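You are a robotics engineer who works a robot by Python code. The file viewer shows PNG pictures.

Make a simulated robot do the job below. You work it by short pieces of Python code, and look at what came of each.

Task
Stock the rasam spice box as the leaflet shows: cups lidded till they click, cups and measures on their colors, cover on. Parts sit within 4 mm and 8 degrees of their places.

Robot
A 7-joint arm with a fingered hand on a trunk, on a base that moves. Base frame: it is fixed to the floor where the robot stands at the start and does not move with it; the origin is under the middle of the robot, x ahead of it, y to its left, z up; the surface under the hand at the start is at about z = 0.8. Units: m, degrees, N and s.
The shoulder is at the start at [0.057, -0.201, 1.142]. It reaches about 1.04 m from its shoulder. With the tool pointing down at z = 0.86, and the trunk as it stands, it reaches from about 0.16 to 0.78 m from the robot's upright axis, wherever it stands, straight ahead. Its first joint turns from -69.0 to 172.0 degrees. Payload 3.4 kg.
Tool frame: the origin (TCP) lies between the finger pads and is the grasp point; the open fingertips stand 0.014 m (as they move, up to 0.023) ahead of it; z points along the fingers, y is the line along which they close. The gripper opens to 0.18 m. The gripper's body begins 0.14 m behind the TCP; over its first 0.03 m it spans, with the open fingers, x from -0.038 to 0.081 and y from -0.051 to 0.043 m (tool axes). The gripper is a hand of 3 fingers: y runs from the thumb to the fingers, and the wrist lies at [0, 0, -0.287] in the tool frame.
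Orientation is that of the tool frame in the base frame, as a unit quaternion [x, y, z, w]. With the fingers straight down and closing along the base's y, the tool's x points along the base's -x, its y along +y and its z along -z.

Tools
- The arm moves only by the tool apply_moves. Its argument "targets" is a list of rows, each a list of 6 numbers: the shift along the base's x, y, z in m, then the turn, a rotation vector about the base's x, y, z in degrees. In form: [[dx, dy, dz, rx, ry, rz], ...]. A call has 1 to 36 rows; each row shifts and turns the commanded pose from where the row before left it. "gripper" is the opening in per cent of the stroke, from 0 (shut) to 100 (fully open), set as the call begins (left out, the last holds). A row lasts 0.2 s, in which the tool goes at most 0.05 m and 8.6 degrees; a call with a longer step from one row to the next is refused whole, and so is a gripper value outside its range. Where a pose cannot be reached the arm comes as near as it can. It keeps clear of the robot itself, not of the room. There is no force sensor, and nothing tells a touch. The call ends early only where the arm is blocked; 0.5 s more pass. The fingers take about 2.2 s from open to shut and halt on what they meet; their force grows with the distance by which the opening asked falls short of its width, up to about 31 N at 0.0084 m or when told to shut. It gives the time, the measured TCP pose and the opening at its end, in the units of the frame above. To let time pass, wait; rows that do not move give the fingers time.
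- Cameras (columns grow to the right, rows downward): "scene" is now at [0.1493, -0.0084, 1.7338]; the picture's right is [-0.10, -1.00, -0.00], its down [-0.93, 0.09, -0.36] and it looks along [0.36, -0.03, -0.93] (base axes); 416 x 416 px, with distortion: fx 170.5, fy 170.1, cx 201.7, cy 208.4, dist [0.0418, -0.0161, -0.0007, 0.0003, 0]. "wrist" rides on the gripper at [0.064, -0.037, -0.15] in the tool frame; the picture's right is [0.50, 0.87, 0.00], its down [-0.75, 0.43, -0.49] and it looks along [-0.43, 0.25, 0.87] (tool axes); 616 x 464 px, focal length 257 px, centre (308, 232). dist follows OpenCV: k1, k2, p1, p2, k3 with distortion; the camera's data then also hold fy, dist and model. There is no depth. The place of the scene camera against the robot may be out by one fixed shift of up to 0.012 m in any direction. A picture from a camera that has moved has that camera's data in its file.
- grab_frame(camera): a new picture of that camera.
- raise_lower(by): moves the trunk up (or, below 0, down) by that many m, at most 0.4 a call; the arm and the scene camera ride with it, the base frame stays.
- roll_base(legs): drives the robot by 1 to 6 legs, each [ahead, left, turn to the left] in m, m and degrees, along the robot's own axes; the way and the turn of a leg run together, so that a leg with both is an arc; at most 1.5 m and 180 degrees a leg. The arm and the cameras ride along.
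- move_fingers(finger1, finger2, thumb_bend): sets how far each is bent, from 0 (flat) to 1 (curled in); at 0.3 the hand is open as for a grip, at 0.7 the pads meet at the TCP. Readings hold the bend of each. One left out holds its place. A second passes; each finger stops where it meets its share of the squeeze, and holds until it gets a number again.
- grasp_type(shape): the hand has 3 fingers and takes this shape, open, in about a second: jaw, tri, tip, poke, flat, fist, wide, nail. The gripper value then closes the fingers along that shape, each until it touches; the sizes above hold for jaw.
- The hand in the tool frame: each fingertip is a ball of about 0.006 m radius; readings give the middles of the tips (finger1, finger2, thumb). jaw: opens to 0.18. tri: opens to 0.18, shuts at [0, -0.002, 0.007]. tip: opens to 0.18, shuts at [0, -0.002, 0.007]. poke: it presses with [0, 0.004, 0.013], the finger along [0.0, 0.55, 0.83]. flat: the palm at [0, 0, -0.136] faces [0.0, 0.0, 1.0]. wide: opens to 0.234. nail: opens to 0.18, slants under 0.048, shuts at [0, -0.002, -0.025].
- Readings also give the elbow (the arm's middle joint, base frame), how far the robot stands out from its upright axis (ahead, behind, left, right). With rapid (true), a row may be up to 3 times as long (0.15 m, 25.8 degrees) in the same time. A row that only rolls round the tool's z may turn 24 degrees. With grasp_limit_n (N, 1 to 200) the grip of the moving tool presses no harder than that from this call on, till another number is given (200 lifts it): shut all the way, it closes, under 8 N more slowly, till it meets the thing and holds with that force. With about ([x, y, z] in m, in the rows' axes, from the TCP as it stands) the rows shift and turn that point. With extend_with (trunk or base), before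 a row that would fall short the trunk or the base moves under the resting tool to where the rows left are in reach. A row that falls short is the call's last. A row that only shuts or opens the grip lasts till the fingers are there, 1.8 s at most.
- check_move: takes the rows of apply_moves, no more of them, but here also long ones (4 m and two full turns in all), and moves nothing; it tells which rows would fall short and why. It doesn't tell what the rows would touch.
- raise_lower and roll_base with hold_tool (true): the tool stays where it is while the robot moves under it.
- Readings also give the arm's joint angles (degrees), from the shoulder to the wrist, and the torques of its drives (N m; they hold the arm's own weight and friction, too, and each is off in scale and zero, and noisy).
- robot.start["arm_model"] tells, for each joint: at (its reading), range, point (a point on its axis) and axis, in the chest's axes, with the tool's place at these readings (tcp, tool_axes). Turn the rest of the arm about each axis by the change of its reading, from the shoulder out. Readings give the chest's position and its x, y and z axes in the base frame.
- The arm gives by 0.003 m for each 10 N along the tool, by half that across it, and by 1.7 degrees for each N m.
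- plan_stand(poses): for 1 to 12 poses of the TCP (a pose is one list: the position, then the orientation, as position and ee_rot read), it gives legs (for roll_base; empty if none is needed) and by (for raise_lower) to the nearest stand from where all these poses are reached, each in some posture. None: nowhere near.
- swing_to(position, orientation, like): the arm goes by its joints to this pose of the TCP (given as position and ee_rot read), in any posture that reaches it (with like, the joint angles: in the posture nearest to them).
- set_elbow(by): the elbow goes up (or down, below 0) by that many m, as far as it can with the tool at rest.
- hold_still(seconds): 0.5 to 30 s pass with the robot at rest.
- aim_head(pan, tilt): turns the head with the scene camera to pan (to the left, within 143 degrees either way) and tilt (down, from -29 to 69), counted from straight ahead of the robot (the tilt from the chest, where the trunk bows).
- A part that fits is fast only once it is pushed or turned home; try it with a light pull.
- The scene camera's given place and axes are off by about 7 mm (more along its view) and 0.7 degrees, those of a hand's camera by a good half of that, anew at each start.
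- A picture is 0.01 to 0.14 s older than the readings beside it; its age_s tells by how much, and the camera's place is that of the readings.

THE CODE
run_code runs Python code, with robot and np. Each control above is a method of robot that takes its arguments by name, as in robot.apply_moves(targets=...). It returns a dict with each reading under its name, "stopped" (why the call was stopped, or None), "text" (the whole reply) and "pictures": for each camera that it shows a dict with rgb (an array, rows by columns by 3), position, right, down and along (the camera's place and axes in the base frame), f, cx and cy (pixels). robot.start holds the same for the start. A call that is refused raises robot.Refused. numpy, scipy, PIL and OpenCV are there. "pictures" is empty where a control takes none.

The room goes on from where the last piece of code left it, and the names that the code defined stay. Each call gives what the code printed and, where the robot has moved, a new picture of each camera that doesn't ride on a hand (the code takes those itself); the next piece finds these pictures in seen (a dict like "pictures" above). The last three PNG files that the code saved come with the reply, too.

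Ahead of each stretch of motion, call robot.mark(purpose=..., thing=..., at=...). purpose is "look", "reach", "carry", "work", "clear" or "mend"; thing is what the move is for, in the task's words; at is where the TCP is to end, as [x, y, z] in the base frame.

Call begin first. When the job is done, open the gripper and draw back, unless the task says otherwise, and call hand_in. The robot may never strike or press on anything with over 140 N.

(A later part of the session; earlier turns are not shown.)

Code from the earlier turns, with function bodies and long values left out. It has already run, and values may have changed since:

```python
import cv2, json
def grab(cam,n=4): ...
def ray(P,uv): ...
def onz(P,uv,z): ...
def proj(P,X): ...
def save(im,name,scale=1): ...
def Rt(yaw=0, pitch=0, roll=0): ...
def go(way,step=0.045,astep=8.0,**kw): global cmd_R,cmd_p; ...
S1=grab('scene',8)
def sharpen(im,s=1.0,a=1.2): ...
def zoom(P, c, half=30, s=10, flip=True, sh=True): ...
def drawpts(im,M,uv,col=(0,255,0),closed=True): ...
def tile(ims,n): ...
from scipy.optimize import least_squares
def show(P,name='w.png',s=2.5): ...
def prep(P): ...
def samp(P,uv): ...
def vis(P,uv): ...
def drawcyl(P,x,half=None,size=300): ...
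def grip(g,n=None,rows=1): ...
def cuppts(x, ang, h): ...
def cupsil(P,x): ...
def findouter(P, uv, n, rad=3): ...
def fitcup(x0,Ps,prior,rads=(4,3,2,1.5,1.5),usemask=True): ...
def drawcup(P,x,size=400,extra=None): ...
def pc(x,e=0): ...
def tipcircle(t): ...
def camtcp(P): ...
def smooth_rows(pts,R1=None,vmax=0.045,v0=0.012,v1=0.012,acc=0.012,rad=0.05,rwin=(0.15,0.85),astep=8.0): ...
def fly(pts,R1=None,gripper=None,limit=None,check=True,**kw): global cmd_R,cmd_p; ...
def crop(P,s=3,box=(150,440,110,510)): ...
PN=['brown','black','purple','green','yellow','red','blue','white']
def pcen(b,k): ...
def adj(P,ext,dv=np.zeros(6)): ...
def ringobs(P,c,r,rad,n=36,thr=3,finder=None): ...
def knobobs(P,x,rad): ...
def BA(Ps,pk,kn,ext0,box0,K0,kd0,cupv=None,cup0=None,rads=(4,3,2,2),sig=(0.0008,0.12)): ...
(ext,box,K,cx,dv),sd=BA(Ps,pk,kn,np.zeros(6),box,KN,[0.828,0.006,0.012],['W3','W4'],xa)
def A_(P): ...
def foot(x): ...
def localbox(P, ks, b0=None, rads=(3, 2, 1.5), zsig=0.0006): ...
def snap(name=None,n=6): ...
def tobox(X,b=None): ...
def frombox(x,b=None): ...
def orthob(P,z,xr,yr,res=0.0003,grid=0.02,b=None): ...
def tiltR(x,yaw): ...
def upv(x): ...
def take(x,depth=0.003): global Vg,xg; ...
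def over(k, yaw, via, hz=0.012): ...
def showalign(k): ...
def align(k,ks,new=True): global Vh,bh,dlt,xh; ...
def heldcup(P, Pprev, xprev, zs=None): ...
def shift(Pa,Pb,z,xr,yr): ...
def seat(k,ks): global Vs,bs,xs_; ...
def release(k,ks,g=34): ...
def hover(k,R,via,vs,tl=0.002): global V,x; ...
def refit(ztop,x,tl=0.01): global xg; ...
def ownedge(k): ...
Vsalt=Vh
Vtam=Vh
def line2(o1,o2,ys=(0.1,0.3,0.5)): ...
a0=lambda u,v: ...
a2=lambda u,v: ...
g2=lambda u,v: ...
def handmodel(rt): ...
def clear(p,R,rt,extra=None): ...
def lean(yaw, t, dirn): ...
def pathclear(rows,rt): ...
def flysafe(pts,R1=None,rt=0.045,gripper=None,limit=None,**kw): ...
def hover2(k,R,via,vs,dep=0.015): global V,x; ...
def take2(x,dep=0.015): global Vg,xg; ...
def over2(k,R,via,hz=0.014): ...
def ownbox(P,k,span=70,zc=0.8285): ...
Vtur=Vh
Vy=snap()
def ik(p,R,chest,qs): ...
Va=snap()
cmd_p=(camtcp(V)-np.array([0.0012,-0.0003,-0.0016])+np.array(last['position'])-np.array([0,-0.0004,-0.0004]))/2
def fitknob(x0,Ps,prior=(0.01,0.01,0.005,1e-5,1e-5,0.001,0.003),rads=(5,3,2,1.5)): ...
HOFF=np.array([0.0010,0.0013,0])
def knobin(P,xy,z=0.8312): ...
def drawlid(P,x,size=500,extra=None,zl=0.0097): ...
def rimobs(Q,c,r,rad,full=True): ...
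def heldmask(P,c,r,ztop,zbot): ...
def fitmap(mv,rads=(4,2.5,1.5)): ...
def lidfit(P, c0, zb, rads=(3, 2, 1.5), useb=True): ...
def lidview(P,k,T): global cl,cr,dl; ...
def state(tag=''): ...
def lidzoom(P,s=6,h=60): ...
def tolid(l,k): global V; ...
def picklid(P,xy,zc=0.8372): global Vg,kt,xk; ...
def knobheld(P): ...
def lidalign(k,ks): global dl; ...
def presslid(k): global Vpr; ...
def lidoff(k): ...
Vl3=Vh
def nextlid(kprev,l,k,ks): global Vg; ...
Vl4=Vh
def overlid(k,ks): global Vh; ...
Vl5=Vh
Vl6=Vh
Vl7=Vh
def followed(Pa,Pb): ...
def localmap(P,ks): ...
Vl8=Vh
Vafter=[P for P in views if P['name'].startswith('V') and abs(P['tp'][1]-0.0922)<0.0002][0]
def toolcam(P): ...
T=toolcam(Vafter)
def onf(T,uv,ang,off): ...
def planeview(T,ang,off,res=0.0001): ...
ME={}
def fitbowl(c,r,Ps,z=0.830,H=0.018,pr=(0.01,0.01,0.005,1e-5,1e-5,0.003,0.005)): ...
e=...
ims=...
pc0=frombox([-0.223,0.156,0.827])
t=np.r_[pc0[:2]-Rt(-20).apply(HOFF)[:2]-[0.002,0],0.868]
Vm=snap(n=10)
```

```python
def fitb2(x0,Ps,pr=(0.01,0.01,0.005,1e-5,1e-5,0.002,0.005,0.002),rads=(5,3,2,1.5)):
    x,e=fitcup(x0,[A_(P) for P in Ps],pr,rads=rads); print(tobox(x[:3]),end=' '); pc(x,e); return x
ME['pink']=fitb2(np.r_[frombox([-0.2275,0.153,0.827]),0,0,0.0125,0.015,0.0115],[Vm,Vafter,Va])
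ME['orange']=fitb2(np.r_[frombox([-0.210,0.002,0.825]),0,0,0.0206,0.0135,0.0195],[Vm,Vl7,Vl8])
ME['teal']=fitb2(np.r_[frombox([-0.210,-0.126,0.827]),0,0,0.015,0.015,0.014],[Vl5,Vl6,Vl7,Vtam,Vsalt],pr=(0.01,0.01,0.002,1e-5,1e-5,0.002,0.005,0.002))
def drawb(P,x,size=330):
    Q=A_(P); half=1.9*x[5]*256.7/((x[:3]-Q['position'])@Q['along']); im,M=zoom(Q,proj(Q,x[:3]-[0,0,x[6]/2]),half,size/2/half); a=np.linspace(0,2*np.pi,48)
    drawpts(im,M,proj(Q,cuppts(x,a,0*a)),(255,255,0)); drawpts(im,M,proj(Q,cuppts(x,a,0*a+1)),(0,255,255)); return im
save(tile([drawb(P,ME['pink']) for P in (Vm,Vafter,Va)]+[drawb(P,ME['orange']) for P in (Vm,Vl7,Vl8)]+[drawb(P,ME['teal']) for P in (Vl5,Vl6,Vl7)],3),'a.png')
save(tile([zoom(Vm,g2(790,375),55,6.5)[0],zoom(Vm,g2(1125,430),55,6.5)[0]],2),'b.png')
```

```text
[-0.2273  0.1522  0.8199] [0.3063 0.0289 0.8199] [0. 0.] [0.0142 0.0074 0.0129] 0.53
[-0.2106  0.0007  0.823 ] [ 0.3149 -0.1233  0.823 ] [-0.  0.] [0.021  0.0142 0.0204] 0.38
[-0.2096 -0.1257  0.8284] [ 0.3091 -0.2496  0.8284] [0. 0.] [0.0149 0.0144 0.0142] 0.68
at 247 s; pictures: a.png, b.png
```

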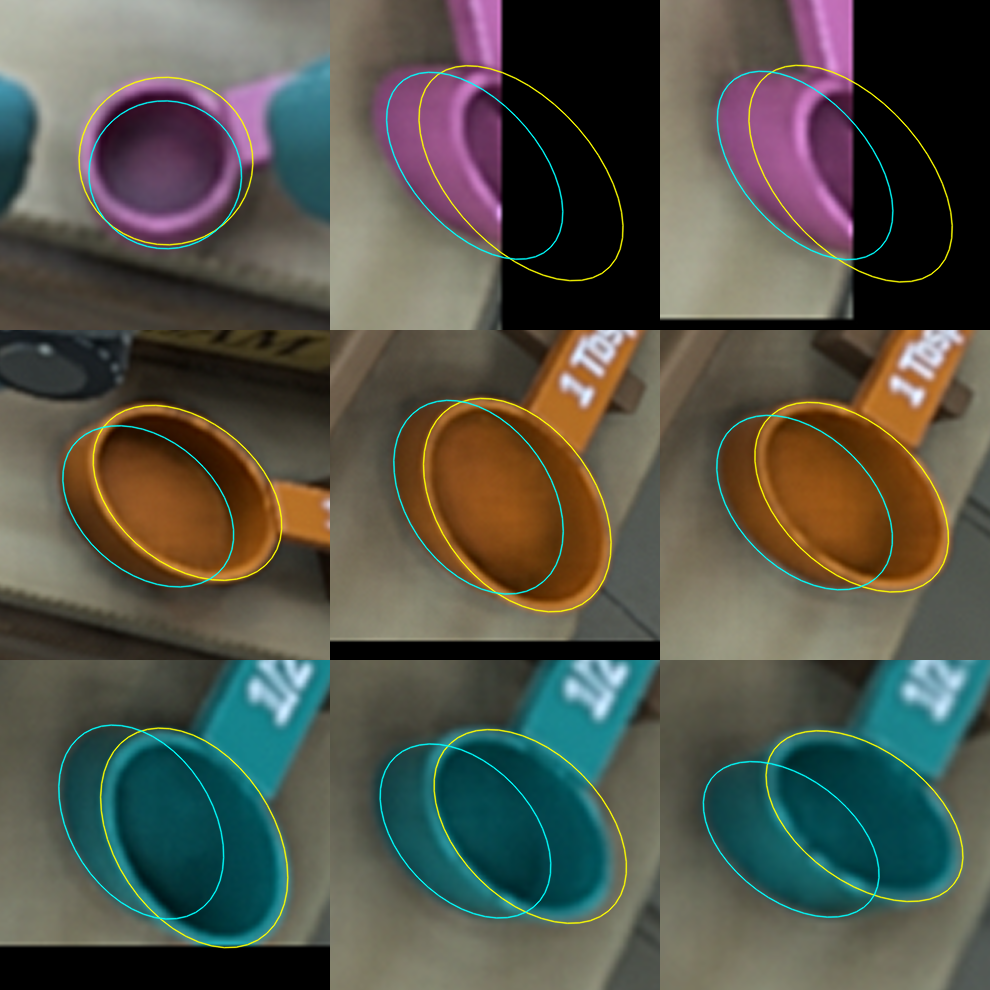

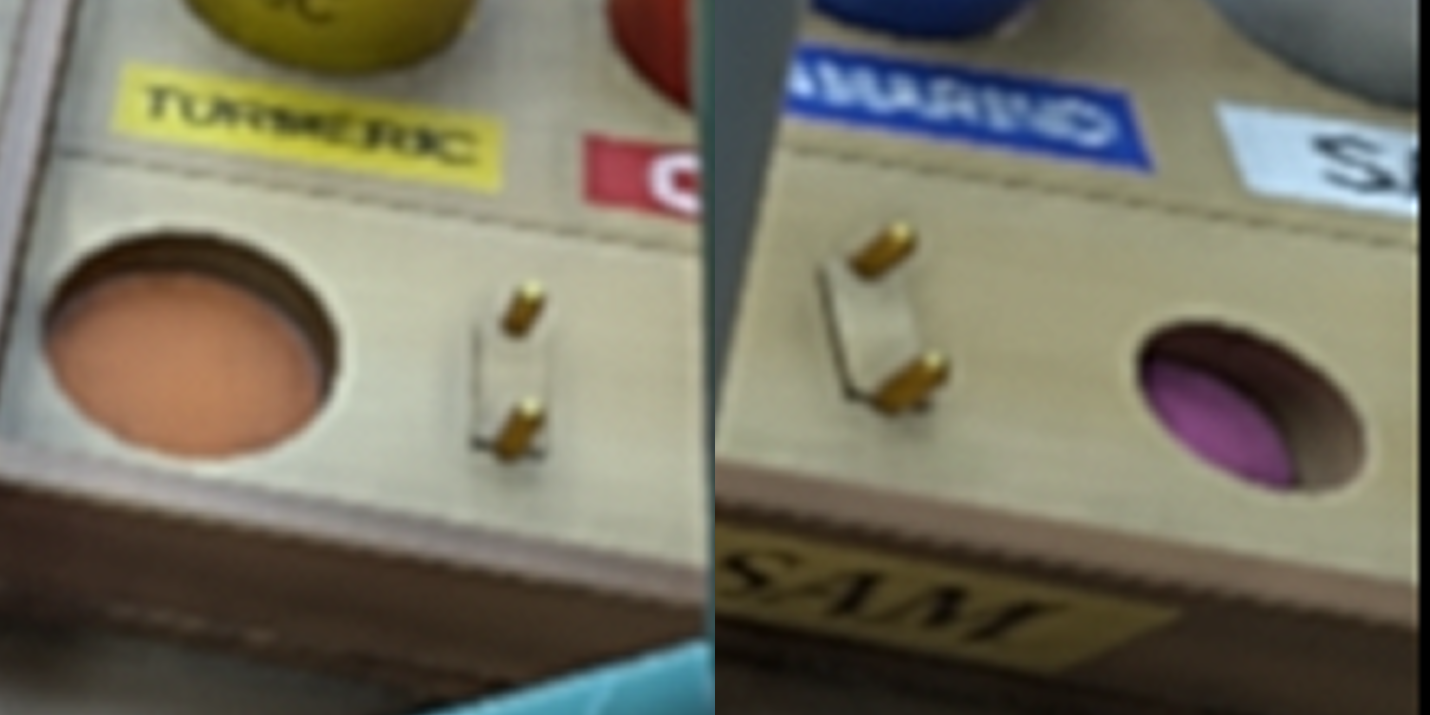

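```python
def scanH(c,r,Ps,Hs=np.arange(0.012,0.0221,0.001)):
    out=[]
    for H in Hs:
        x0=np.r_[c[0],c[1],0.8112+H,0,0,r,H,r-0.0005]
        x,e=fitcup(x0,[A_(P) for P in Ps],(0.01,0.01,1e-5,1e-5,1e-5,0.0003,1e-5,0.0003),rads=(4,2.5,1.5))
        # honest score with a wide window
        s_=[]
        for P in Ps:
            Q=A_(P); A,Hh,uv,n=cupsil(Q,x); ee,g=findouter(Q,uv,n,4); ok=vis(Q,uv); s_+=list(np.minimum(2,abs(((uv-ee)*n).sum(1)))[ok])
        out.append((np.mean(s_),H,x))
    print([(round(h,3),round(s_,2)) for s_,h,x in out]); x=min(out,key=lambda o:o[0])[2]; print(tobox(x[:3]),end=' '); pc(x); return x
ME['pink']=scanH(frombox([-0.229,0.153,0]),0.0123,[Vm,Vafter,Va])
ME['orange']=scanH(frombox([-0.210,0.002,0]),0.0204,[Vm,Vl7,Vl8,Vtur])
ME['teal']=scanH(frombox([-0.210,-0.126,0]),0.0147,[Vl5,Vl6,Vl7,Vtam,Vsalt,Vtur])
save(tile([drawb(P,ME['pink']) for P in (Vm,Vafter,Va)]+[drawb(P,ME['orange']) for P in (Vm,Vl7,Vl8)]+[drawb(P,ME['teal']) for P in (Vl5,Vl6,Vl7)],3),'a.png')
SE={'orange':(-0.124,0.120,0.0212),'teal':(-0.124,0.0235,0.0157),'pink':(-0.124,-0.068,0.0132)}
def seatfit(P,k,rads=(4,2.5,1.5),z=0.828,fixr=False):
    Q=A_(P); c=frombox([*SE[k][:2],z]); r=SE[k][2]
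    for rad in rads:
        A,e,n=ringobs(Q,c,r,rad,n=48); X=onz(Q,e,z)[:,:2]
        o=least_squares(lambda u:np.r_[(np.linalg.norm(X-c[:2]-u[:2],axis=1)-r-u[2])*1000,(r+u[2]-SE[k][2])*(1e5 if fixr else 1)],[0,0,0],loss='soft_l1',f_scale=0.3,x_scale=0.001); c[:2]+=o.x[:2]; r+=o.x[2]
    return c,r,len(A)
for k,Ps in {'orange':[Vl8,Vtur,Vm],'teal':[Vl6,Vl7,Vl8,Vtam,Vl4],'pink':[Vl5,Vl6,Vsalt,Vtam,Vl3,Vm]}.items():
    for P in Ps:
        c,r,n=seatfit(P,k); Q=A_(P); d=c-Q['position']; e=d[:2]/np.linalg.norm(d[:2]); zs=np.arange(0,-0.022,-0.0005); v=samp(Q,proj(Q,np.c_[np.tile(c[:2]+e*r,(len(zs),1)),c[2]+zs])); ch=np.linalg.norm(v[6:,1:]-v[-1,1:],axis=1)
        print(k,tobox(c)[:2],round(r,4),n,'depth',-zs[6:][np.argmax(ch<0.5*ch.max())],'view',round(np.degrees(np.arctan2(np.linalg.norm(d[:2]),-d[2]))))
```

```text
[(np.float64(0.012), np.float64(1.03)), (np.float64(0.013), np.float64(1.07)), (np.float64(0.014), np.float64(1.02)), (np.float64(0.015), np.float64(0.93)), (np.float64(0.016), np.float64(0.94)), (np.float64(0.017), np.float64(0.98)), (np.float64(0.018), np.float64(1.0)), (np.float64(0.019), np.float64(1.1)), (np.float64(0.02), np.float64(1.14)), (np.float64(0.021), np.float64(1.15)), (np.float64(0.022), np.float64(1.14))]
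[-0.2281  0.1531  0.8262] [0.3055 0.0298 0.8262] [-0. -0.] [0.0123 0.015  0.012 ] 0
[(np.float64(0.012), np.float64(0.77)), (np.float64(0.013), np.float64(0.79)), (np.float64(0.014), np.float64(0.85)), (np.float64(0.015), np.float64(0.92)), (np.float64(0.016), np.float64(0.94)), (np.float64(0.017), np.float64(1.0)), (np.float64(0.018), np.float64(1.09)), (np.float64(0.019), np.float64(1.26)), (np.float64(0.02), np.float64(0.87)), (np.float64(0.021), np.float64(0.98)), (np.float64(0.022), np.float64(1.16))]
[-0.2107  0.0007  0.8232] [ 0.3147 -0.1233  0.8232] [-0. -0.] [0.0209 0.012  0.0213] 0
[(np.float64(0.012), np.float64(1.15)), (np.float64(0.013), np.float64(1.15)), (np.float64(0.014), np.float64(1.15)), (np.float64(0.015), np.float64(1.06)), (np.float64(0.016), np.float64(1.04)), (np.float64(0.017), np.float64(1.06)), (np.float64(0.018), np.float64(1.1)), (np.float64(0.019), np.float64(1.12)), (np.float64(0.02), np.float64(1.19)), (np.float64(0.021), np.float64(1.23)), (np.float64(0.022), np.float64(1.26))]
[-0.2105 -0.1265  0.8272] [ 0.3082 -0.2503  0.8272] [0. 0.] [0.0149 0.016  0.014 ] 0
orange [-0.1251  0.1195] 0.0213 48 depth 0.012 view 14
orange [-0.126   0.1209] 0.0214 48 depth 0.012 view 23
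orange [-0.1271  0.1215] 0.0212 48 depth 0.0105 view 42
teal [-0.124   0.0244] 0.0158 44 depth 0.0125 view 9
teal [-0.1244  0.0234] 0.0158 48 depth 0.0105 view 19
teal [-0.1248  0.0227] 0.016 20 depth 0.0105 view 33
teal [-0.1236  0.0243] 0.0157 37 depth 0.012 view 10
teal [-0.1251  0.0237] 0.0159 48 depth 0.0105 view 39
pink [-0.1256 -0.0668] 0.0132 48 depth 0.0115 view 9
pink [-0.124  -0.0675] 0.0132 48 depth 0.0105 view 22
pink [-0.1257 -0.0677] 0.0134 46 depth 0.012 view 10
pink [-0.1238 -0.0672] 0.0132 48 depth 0.0105 view 24
pink [-0.1249 -0.0675] 0.0133 48 depth 0.0105 view 42
pink [-0.1271 -0.0673] 0.0132 48 depth 0.003 view 55
at 247 s; pictures: a.png
```

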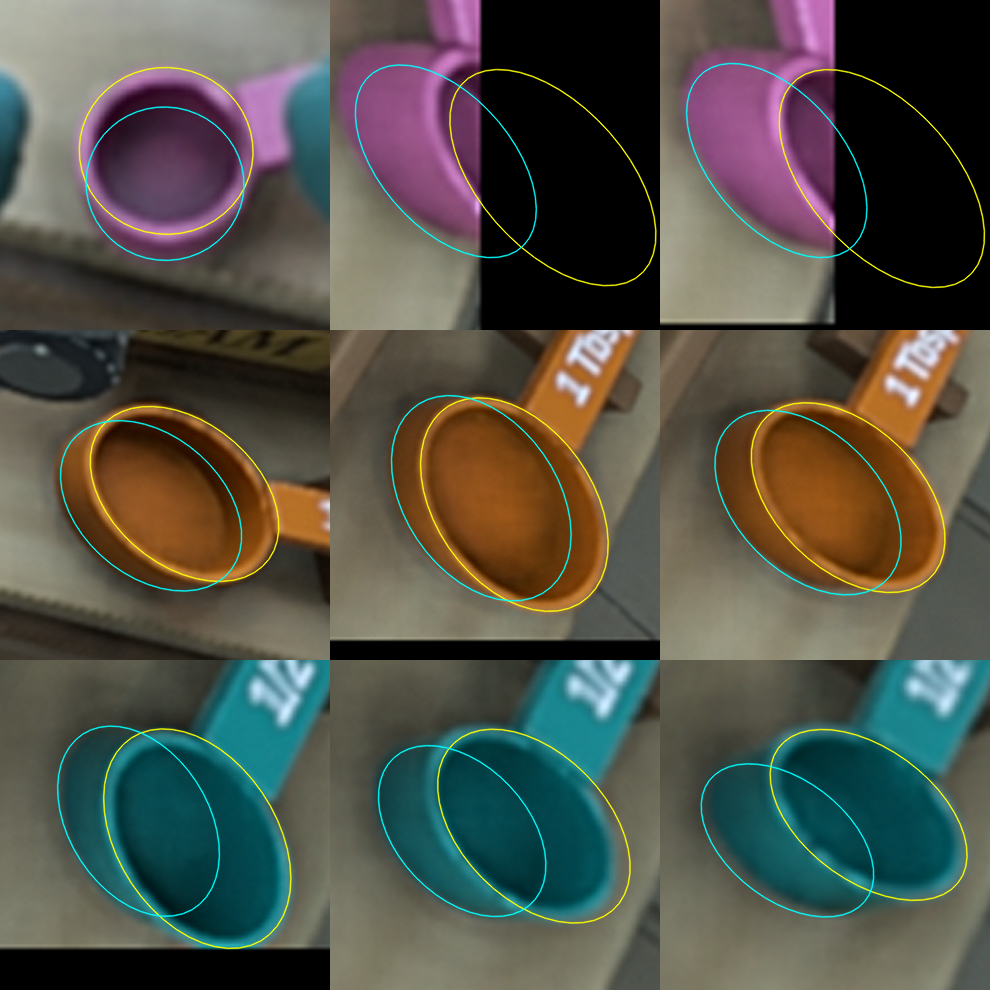

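```python
def bowlin(P,c,r,z,rads=(3,2,1.5),finder=None):
    # inner edge of the rim (dark inside, bright rim)
    Q=A_(P); Q['mask']=np.zeros_like(P['mask']); c=np.r_[c[0],c[1],z]
    for rad in rads:
        A=np.linspace(0,2*np.pi,48,endpoint=False); E=np.c_[np.cos(A),np.sin(A),0*A]
        rs=np.arange(r-0.0012-rad*0.0008,r-0.0012+rad*0.0008,0.0001)
        v=samp(Q,proj(Q,c+rs[None,:,None]*E[:,None,:])); L=v[...,0]; i=L.argmax(1); ok=(i>1)&(i<len(rs)-2)
        X=c[:2]+rs[i][:,None]*E[:,:2]; X=X[ok]
        o=least_squares(lambda u:(np.linalg.norm(X-c[:2]-u[:2],axis=1)-(r-0.0012)-u[2])*1000,[0,0,0],loss='cauchy',f_scale=0.2,x_scale=0.001); c[:2]+=o.x[:2]
    print('rim ridge centre',c,'box',tobox(c)[:2],'r',round(r-0.0012+o.x[2],4),'n',len(X),'res',round(float(np.median(abs(o.fun))),2)); return c
cb=bowlin(Vm,frombox([-0.2287,0.153,0]),0.0123,0.8262)
R=Rt(-18); d=cb-camtcp(Vm)-R.apply(HOFF); g=np.r_[cmd_p[:2]+d[:2],0.832]; print(g,d*1000)
go([(g+[0,0,0.016],R,0.02),(g,None,0.006)])
P1=snap(); c1=bowlin(P1,cb,0.0123,0.8262); print('in tool',P1['tR'].inv().apply(c1-camtcp(P1))-HOFF)
save(lidzoom(P1,7,70),'a.png')
```

```text
rim ridge centre [0.3054 0.0301 0.8262] box [-0.2282  0.1533] r 0.0118 n 8 res 0.03
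[0.3043 0.028  0.832 ] [ -4.9962  -2.8623 -38.7615]
t 248.9 p [0.3052 0.0287 0.8304] err mm [ 0.9  0.7 -1.6] rot err [ 0.2 -0.   0.2] grip 0.0363 q [86.2, 44.1, -83.2, 139.5, 84.0, -95.5, 23.0] base [-0.1199, 0.1146, 0.6]
rim ridge centre [0.3052 0.0303 0.8262] box [-0.2285  0.1536] r 0.0117 n 36 res 0.08
in tool [-0.0001 -0.0006  0.003 ]
at 249 s; pictures: scene, a.png
```

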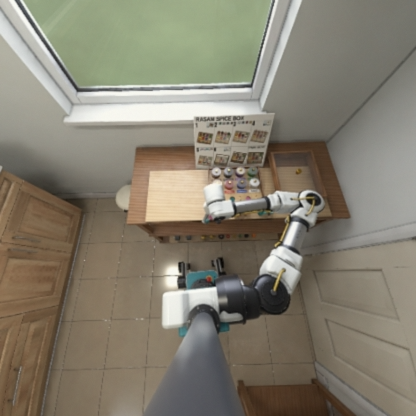

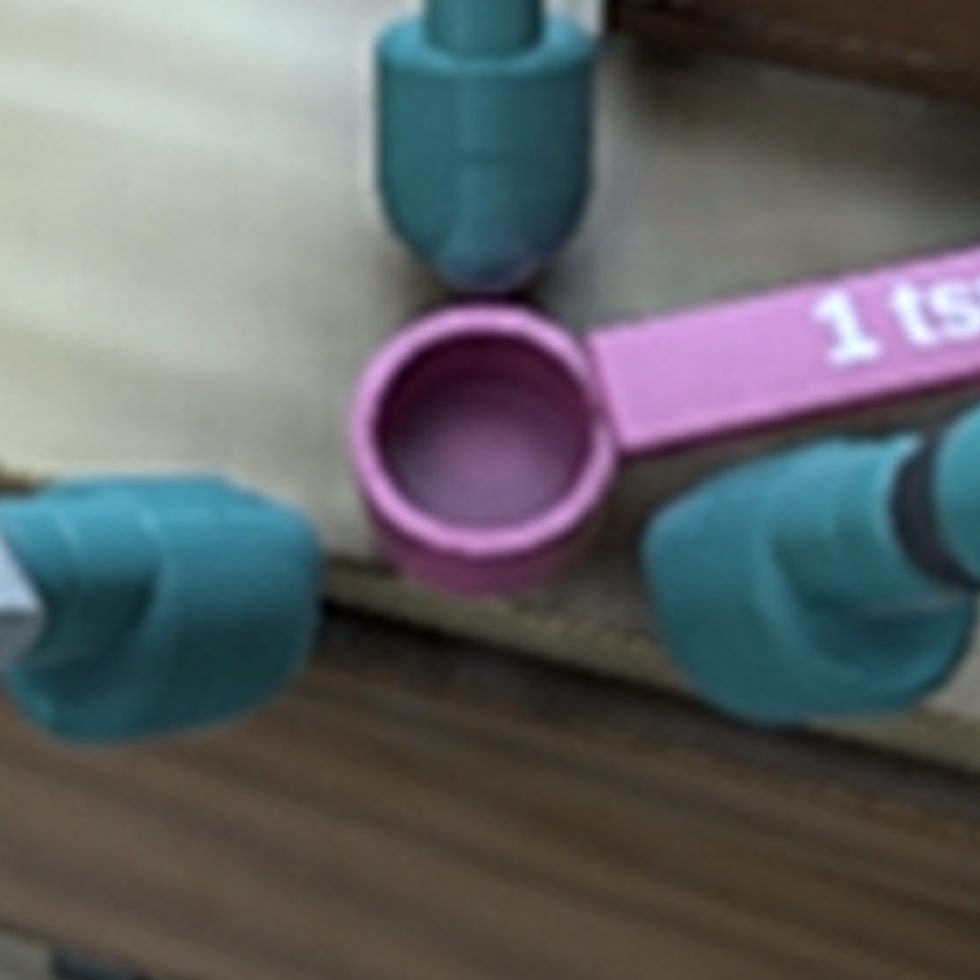

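```python
import inspect
r=grip(0,10); print({k:r[k] for k in r if k not in('pictures','text')})
P2=snap(); show(P2,s=2); save(tile([lidzoom(P1,5,80),lidzoom(P2,5,80)],2),'z.png')
c2=bowlin(P2,c1,0.0123,0.8262); print(P2['tR'].inv().apply(c2-camtcp(P2))-HOFF, tipcircle(r['fingertips']))
```

```text
t 250.3 p [0.3052 0.0288 0.8303] err mm [ 0.9  0.8 -1.7] rot err [ 0.2 -0.1  0.2] grip 0.0227 q [86.2, 44.1, -83.2, 139.5, 84.0, -95.5, 23.0] base [-0.1199, 0.1146, 0.6]
tips [[0.0136, 0.0074, 0.0067], [-0.0134, 0.0078, 0.0069], [0.0004, -0.016, 0.0059]]
{'stopped': None, 't': 250.3, 'position': [0.3052, 0.0288, 0.8303], 'ee_rot': [0.155, 0.988, 0.002, 0.001], 'grip_width': 0.0227, 'shape': 'jaw', 'bend': [0.66, 0.66, 0.65], 'fingertips': [[0.0136, 0.0074, 0.0067], [-0.0134, 0.0078, 0.0069], [0.0004, -0.016, 0.0059]], 'joint angles': [86.2, 44.1, -83.2, 139.5, 84.0, -95.5, 23.0], 'joint torques': [15.86, -0.65, 6.5, -2.72, -1.08, -0.07, -0.34], 'elbow': [0.2379, -0.3313, 1.0877], "joints allow a turn about the tool's z of": [150.0, -190.0], 'trunk travel left (down, up)': [-0.25, 0.293], 'robot x, y, heading': [-0.1199, 0.1146, 0.6], 'stands out': [0.492, 0.264, 0.245, 0.522], 'chest position': [-0.0799, 0.1092, 1.1426], 'chest axes': [[0.9918, 0.0096, -0.1272], [-0.0092, 1.0, 0.0038], [0.1272, -0.0026, 0.9919]], 'head pan, tilt': [-5.6, 68.8]}
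rim ridge centre [0.3051 0.0302 0.8262] box [-0.2285  0.1534] r 0.0117 n 40 res 0.11
[ 0.0002 -0.0009  0.003 ] (array([-0.    , -0.0003]), np.float64(0.015664242745371343))
at 250 s; pictures: scene, w.png, z.png
```

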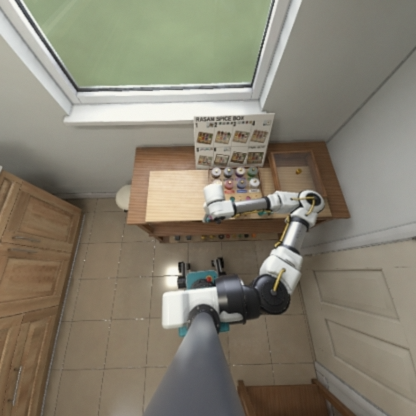

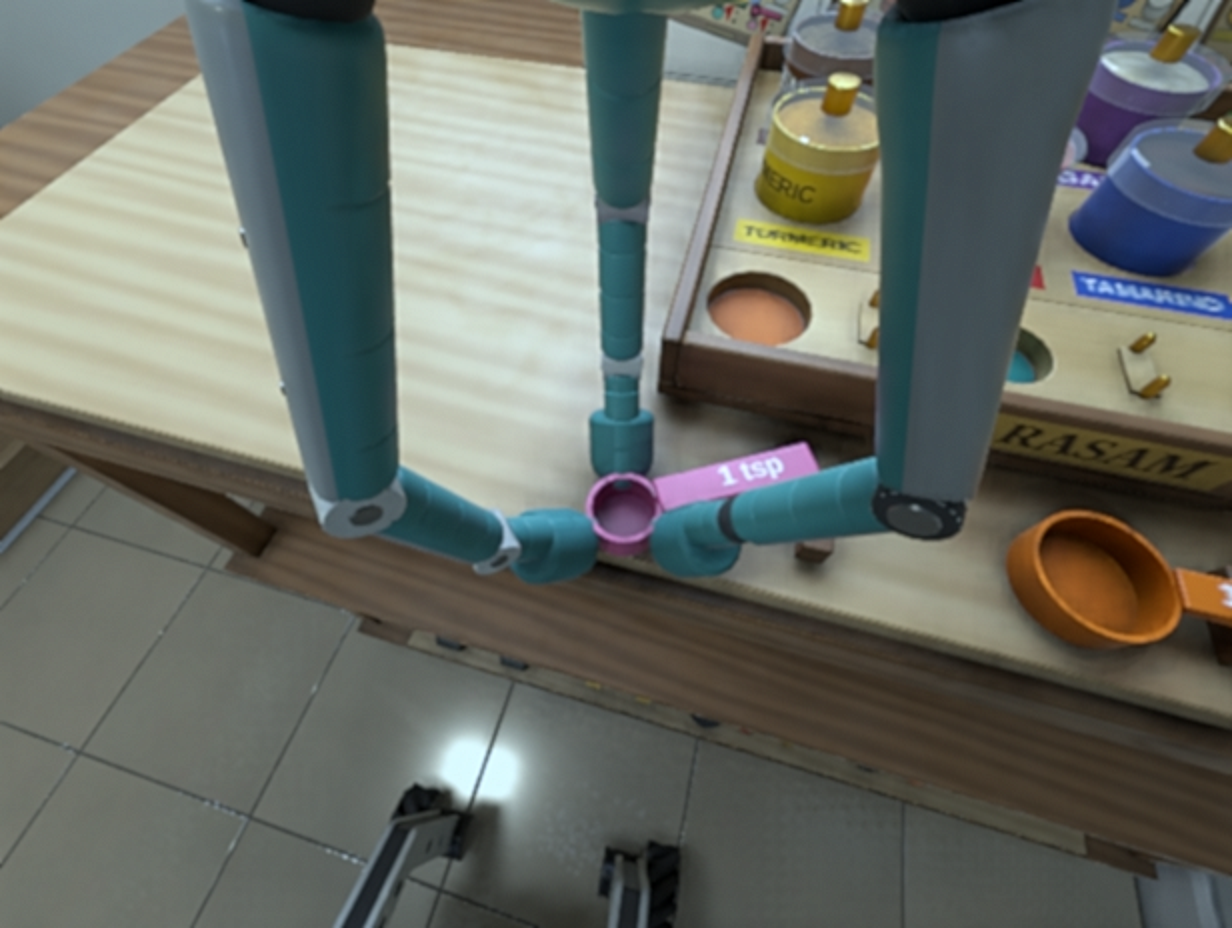

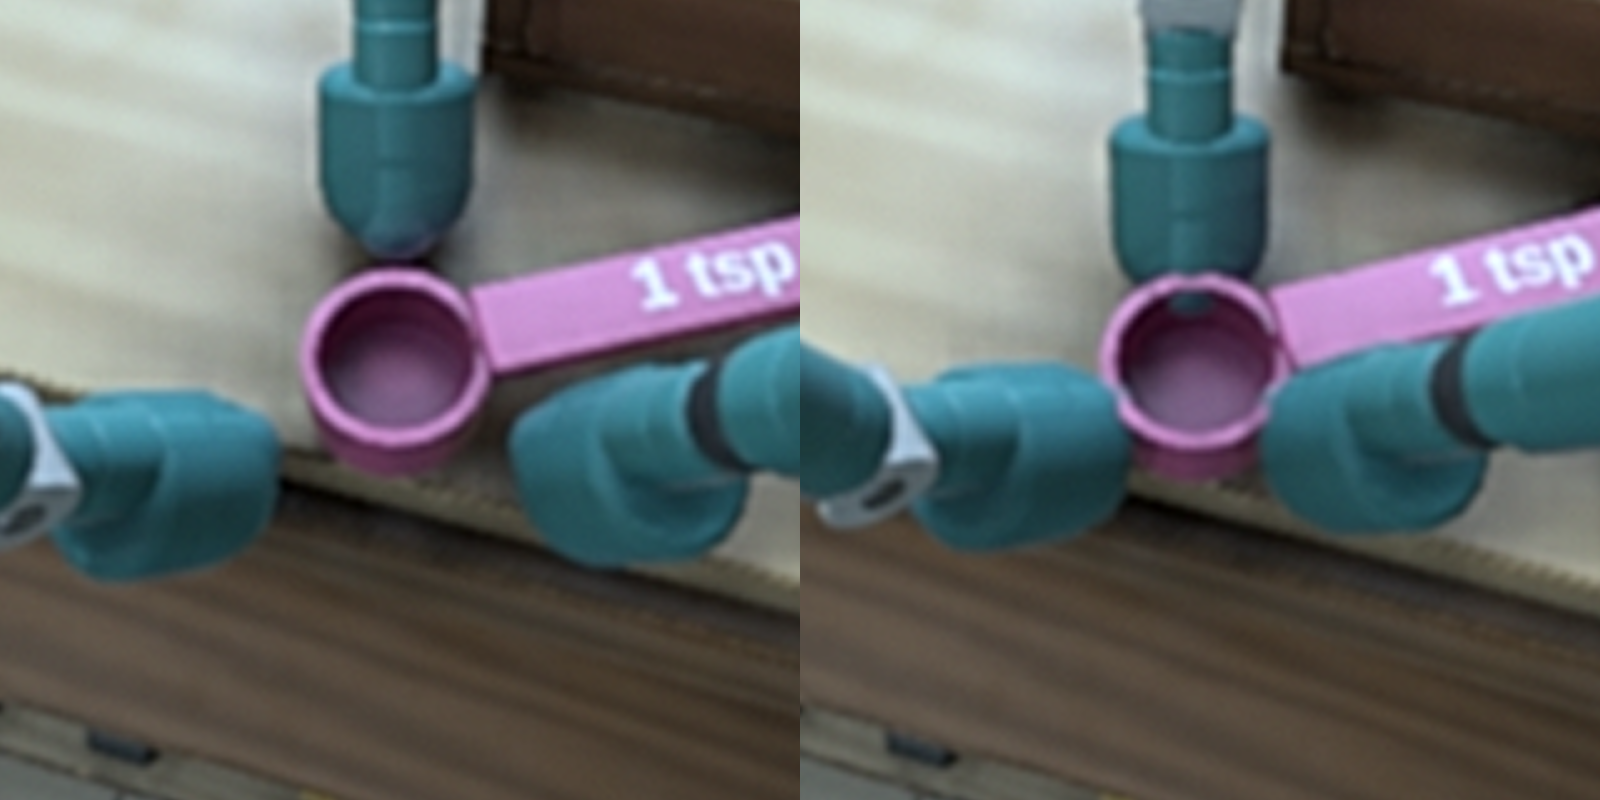

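```python
im=orthob(A_(P2),0.8255,(-0.26,-0.16),(0.07,0.19),0.00012,0.01); save(im,'a.png')
```

```text
at 250 s; pictures: a.png
```

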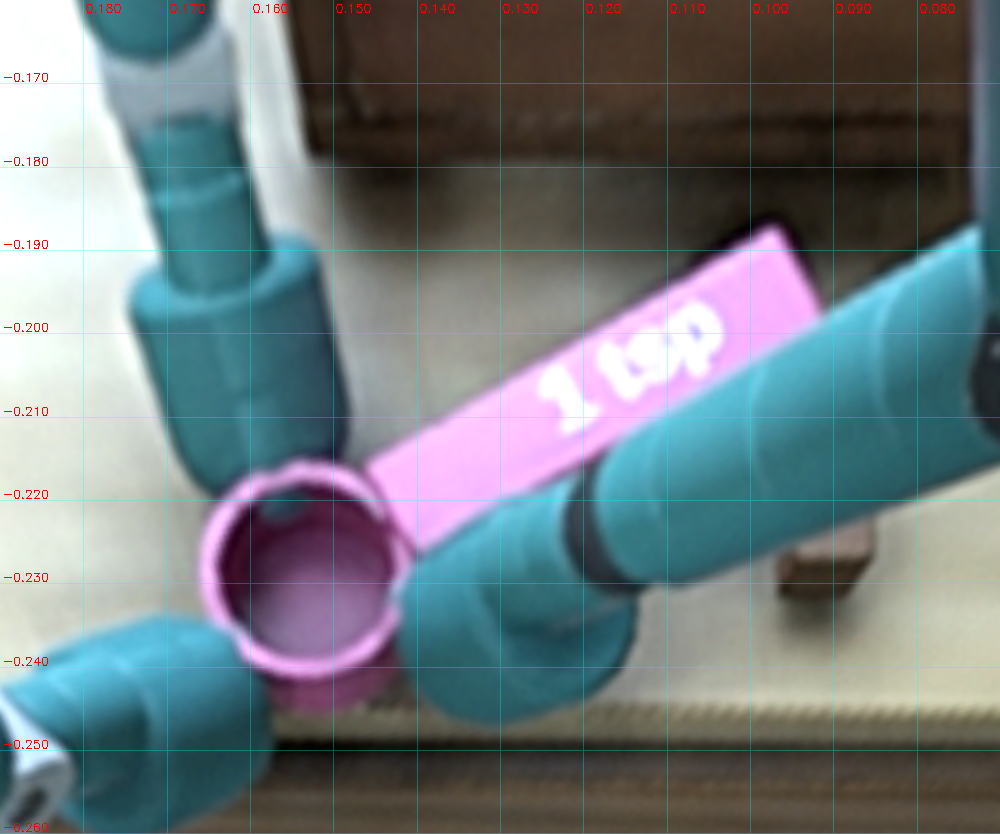

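```python
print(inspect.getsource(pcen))
for k in range(8):
    try: print(k,tobox(np.r_[pcen(box,k)[:2],0]))
    except Exception as e: print(e); break
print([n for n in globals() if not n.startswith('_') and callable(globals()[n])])
```

```text
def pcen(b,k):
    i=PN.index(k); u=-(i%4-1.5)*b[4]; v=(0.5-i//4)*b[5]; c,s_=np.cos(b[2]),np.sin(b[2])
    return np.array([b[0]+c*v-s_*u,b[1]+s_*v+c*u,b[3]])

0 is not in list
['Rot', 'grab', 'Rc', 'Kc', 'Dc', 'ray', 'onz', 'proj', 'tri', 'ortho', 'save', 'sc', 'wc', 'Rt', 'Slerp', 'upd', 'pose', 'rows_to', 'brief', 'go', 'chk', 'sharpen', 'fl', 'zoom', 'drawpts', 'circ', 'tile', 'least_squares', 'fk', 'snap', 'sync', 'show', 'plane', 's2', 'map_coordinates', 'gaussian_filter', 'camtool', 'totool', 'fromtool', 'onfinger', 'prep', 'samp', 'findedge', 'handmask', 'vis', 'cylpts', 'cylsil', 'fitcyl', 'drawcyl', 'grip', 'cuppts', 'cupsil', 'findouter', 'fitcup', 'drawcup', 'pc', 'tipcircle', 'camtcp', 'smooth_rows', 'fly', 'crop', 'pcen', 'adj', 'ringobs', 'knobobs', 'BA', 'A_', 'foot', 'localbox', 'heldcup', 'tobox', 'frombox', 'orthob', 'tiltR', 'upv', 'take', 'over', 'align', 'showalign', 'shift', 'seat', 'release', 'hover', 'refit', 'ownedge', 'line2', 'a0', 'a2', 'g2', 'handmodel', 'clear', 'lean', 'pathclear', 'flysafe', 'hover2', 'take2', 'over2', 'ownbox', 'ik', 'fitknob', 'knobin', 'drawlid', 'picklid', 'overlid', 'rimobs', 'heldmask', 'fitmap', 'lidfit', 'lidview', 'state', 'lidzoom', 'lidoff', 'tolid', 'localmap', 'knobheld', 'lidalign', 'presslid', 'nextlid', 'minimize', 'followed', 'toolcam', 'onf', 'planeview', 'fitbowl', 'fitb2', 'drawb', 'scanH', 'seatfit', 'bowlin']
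at 250 s; pictures: none, as the robot has not moved
```

```python
CUPS=[tobox(pcen(box,k))[:2] for k in PN]; print(np.round(CUPS,4))
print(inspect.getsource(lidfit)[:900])
def fingerspheres(p,R,Rs):
    # p TCP (true), R rot, Rs tip radii of finger1,finger2,thumb -> spheres (centre,r)
    out=[]
    for i,(a,Rr) in enumerate(zip((30,150,-90),Rs)):
        e=np.array([np.cos(np.radians(a)),np.sin(np.radians(a)),0]); Z=np.array([0,0,1.])
        d=e*np.sin(np.radians(42))-Z*np.cos(np.radians(42))
        b=e*Rr+Z*0.007; m=e*(Rr+0.006)+Z*0.002
        out.append((i,b,0.006))
        for s in (0,0.005,0.01,0.015): out.append((i,m+d*s,0.0105))
        for s in np.arange(0.02,0.095,0.006): out.append((i,m+d*s,0.008))
    return [(i,p+R.apply(c),r) for i,c,r in out]
def boxclear(p,R,Rs,lidtop=0.866):
    res={}
    for i,c,r in fingerspheres(p,R,Rs):
        b=tobox(c); d={}
        d['deck']=b[2]-0.828-r
        def cyl(cx,cy,rr,top):
            h=np.hypot(b[0]-cx,b[1]-cy)-rr; v=b[2]-top
            return (np.hypot(max(h,0),max(v,0)) if max(h,v)>0 else max(h,v))-r
        d['cup']=min(min(cyl(*q,0.028,lidtop),cyl(*q,0.006,0.879)) for q in CUPS)
        d['pin']=min(cyl(SE[k][0]+s*0.011,SE[k][1]-0.045,0.0025,0.84) for k in SE for s in(-1,1))
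        h=min(b[0]+0.159,0.147-abs(b[1])); v=b[2]-0.8425
        d['rim']=(np.hypot(max(h,0),max(v,0)) if max(h,v)>0 else max(h,v))-r
        for k,v in d.items(): res[(i,k)]=min(res.get((i,k),1),v)
    return {k:[round(res[(i,k)]*1000,1) for i in range(3)] for k in('deck','cup','pin','rim')}
for Rr in (0.0157,0.02): print(boxclear(frombox([*SE['pink'][:2],0.8434]),Rt(-48.5),[Rr]*3))
```

```text
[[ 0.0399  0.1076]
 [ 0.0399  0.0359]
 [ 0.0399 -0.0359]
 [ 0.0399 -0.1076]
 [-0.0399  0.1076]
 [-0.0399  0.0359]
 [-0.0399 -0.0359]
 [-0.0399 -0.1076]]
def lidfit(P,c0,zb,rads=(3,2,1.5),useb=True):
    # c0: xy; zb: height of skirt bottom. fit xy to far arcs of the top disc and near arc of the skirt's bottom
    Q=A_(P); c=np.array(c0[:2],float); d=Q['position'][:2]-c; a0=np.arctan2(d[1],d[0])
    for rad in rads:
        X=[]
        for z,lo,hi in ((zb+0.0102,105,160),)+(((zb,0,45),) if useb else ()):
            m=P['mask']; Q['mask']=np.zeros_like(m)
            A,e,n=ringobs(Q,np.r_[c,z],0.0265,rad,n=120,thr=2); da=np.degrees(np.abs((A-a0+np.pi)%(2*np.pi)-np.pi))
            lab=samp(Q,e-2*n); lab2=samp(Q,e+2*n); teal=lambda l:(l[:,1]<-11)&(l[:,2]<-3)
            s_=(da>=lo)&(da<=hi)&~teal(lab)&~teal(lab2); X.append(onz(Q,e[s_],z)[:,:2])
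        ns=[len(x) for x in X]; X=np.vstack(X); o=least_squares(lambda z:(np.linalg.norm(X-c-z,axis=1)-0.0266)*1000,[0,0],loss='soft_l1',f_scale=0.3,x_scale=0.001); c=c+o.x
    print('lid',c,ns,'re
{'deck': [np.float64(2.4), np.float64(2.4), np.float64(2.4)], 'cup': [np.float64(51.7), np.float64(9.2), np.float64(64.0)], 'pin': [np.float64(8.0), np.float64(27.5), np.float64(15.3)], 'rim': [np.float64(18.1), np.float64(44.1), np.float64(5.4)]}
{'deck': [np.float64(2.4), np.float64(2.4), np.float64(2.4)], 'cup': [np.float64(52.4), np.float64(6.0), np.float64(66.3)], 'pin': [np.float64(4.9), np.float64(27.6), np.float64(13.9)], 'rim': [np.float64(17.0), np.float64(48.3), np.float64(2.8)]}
at 250 s; pictures: none, as the robot has not moved
```

```python
bt=P2['tR'].inv().apply(c2-camtcp(P2)); print(bt,camtcp(P2)-cmd_p)
R1=Rt(-48.5); s=frombox([*SE['pink'][:2],0.866]); tgt=s-np.r_[R1.apply(bt)[:2],0]-[0.002,0,0]
robot.mark(purpose='carry',thing='pink 1 tsp measure',at=[*tgt[:2].round(4).tolist(),0.845])
p0=cmd_p.copy()
fly([p0+[0,0,0.058],np.r_[tgt[:2],0.89],tgt],R1,v0=0.006,v1=0.008,rad=0.035,rwin=(0.25,0.8))
P3=snap(); show(P3,s=2); save(tile([lidzoom(P2,5,80),lidzoom(P3,5,80)],2),'z.png')
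```

```text
[0.0012 0.0004 0.003 ] [ 0.0019  0.0014 -0.0028]
t 253.1 p [ 0.3986 -0.198   0.8651] err mm [ 2.4 -0.3 -0.9] rot err [-0.2 -0.1  0.2] grip 0.0226 q [86.9, 67.4, -76.3, 123.4, 88.8, -96.0, 14.2] base [-0.1199, 0.1146, 0.6]
at 253 s; pictures: scene, w.png, z.png
```

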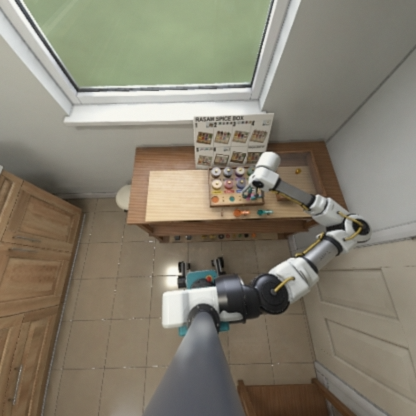

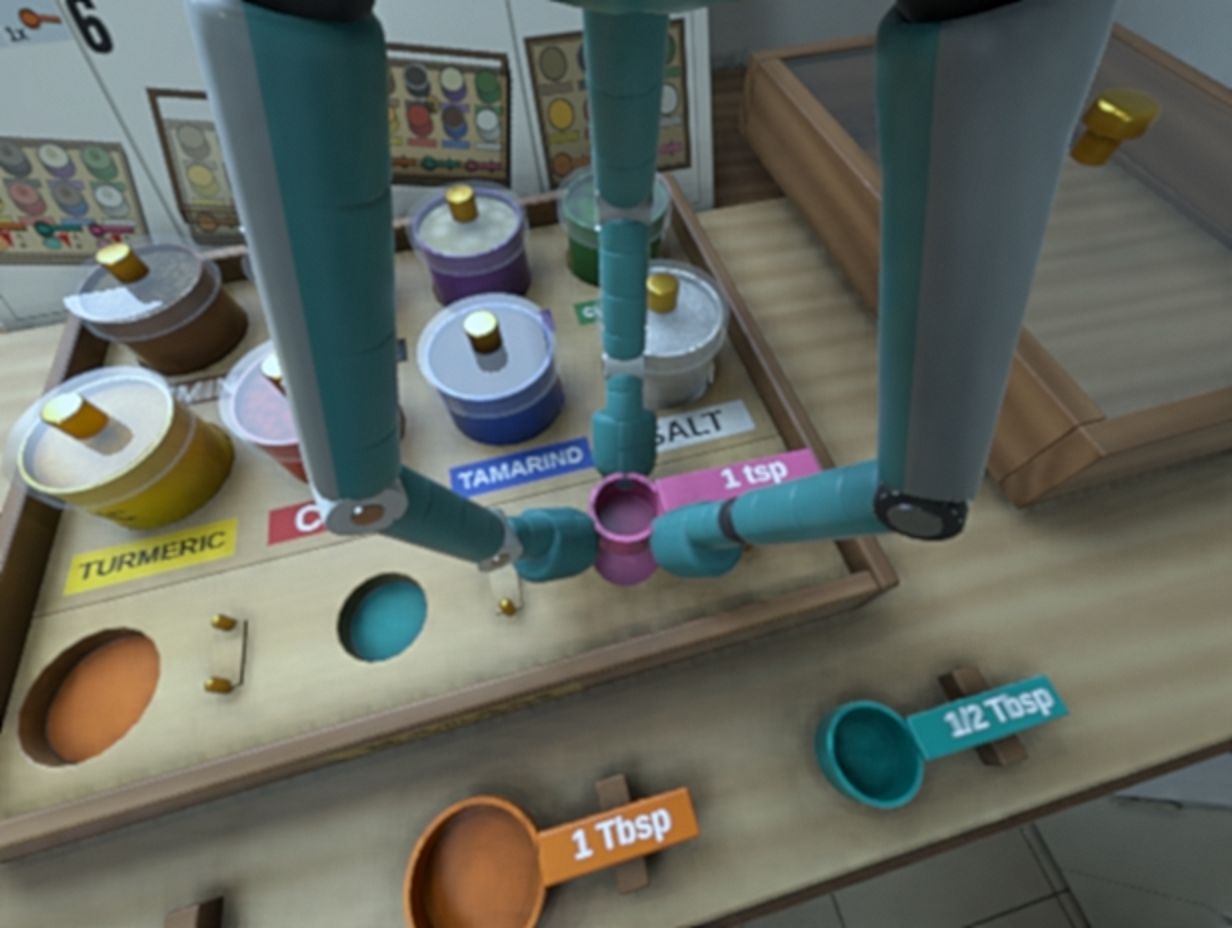

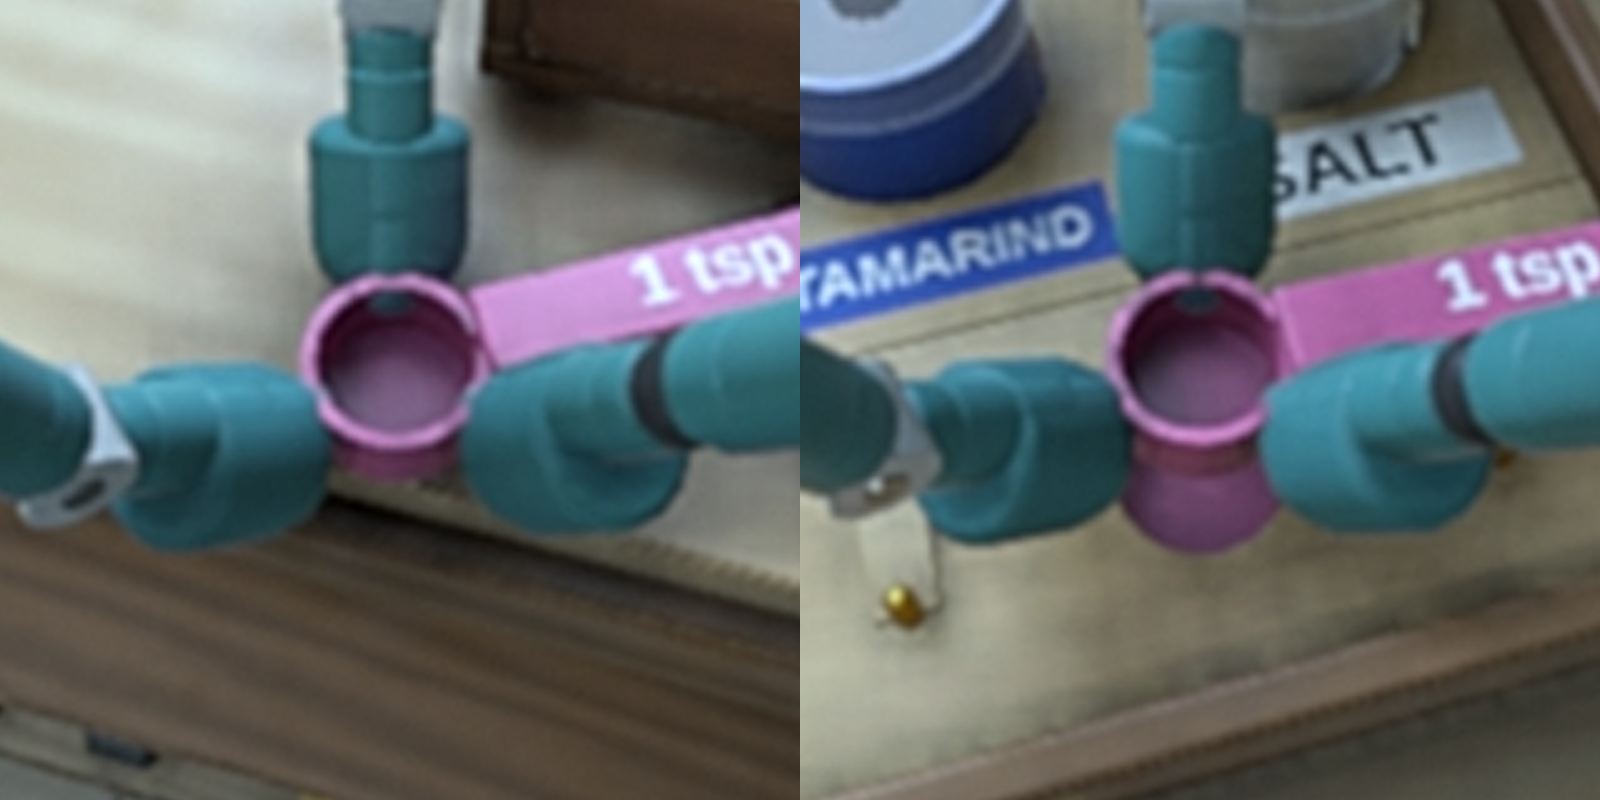

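```python
cb=camtcp(P3)+P3['tR'].apply(bt); c3=bowlin(P3,cb,0.0123,cb[2]); print('bowl in tool',P3['tR'].inv().apply(c3-camtcp(P3)))
for k in ('teal','orange'):
    c,r_,n=seatfit(P3,k); print(k,tobox(c),r_,n)
Q=A_(P3); Q['mask']=np.zeros_like(P3['mask'])
c=frombox([*SE['pink'][:2],0.828]); 
A,e,n=ringobs(Q,c,0.0132,3,n=72); d=Q['position'][:2]-c[:2]; a0=np.arctan2(d[1],d[0]); da=np.degrees(np.abs((A-a0+np.pi)%(2*np.pi)-np.pi)); ok=da<75
X=onz(Q,e[ok],0.828)[:,:2]; o=least_squares(lambda u:(np.linalg.norm(X-u,axis=1)-0.0132)*1000,c[:2],loss='soft_l1',f_scale=0.3,x_scale=0.001); print('pink seat',o.x,tobox(np.r_[o.x,0]),ok.sum(),np.round(o.fun,1))
sp=np.r_[o.x,0.828]
save(orthob(A_(P3),0.828,(-0.18,-0.07),(-0.16,0.05),0.00016,0.01),'a.png')
save(orthob(A_(P3),c3[2]-0.0005,(-0.18,-0.07),(-0.16,0.05),0.00016,0.01),'b.png')
```

```text
rim ridge centre [ 0.4011 -0.1974  0.8603] box [-0.1205 -0.0686] r 0.0117 n 25 res 0.06
bowl in tool [0.0005 0.     0.003 ]
teal [-0.1248  0.0236  0.828 ] 0.015780391022295746 42
orange [-0.1249  0.12    0.828 ] 0.021322699988482394 48
pink seat [ 0.3967 -0.1964] [-0.125  -0.0679  0.    ] 30 [-1.6 -1.3 -0.2  0.2  0.1 -0.  -0.1 -0.  -0.   0.   0.1  0.1 -0.1  0.1  0.1  0.   0.   0.1  0.3 -0.  -0.3 -0.3  0.   0.1  0.1  0.   0.1 -0.3 -0.2
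 -1.5]
at 253 s; pictures: a.png, b.png
```

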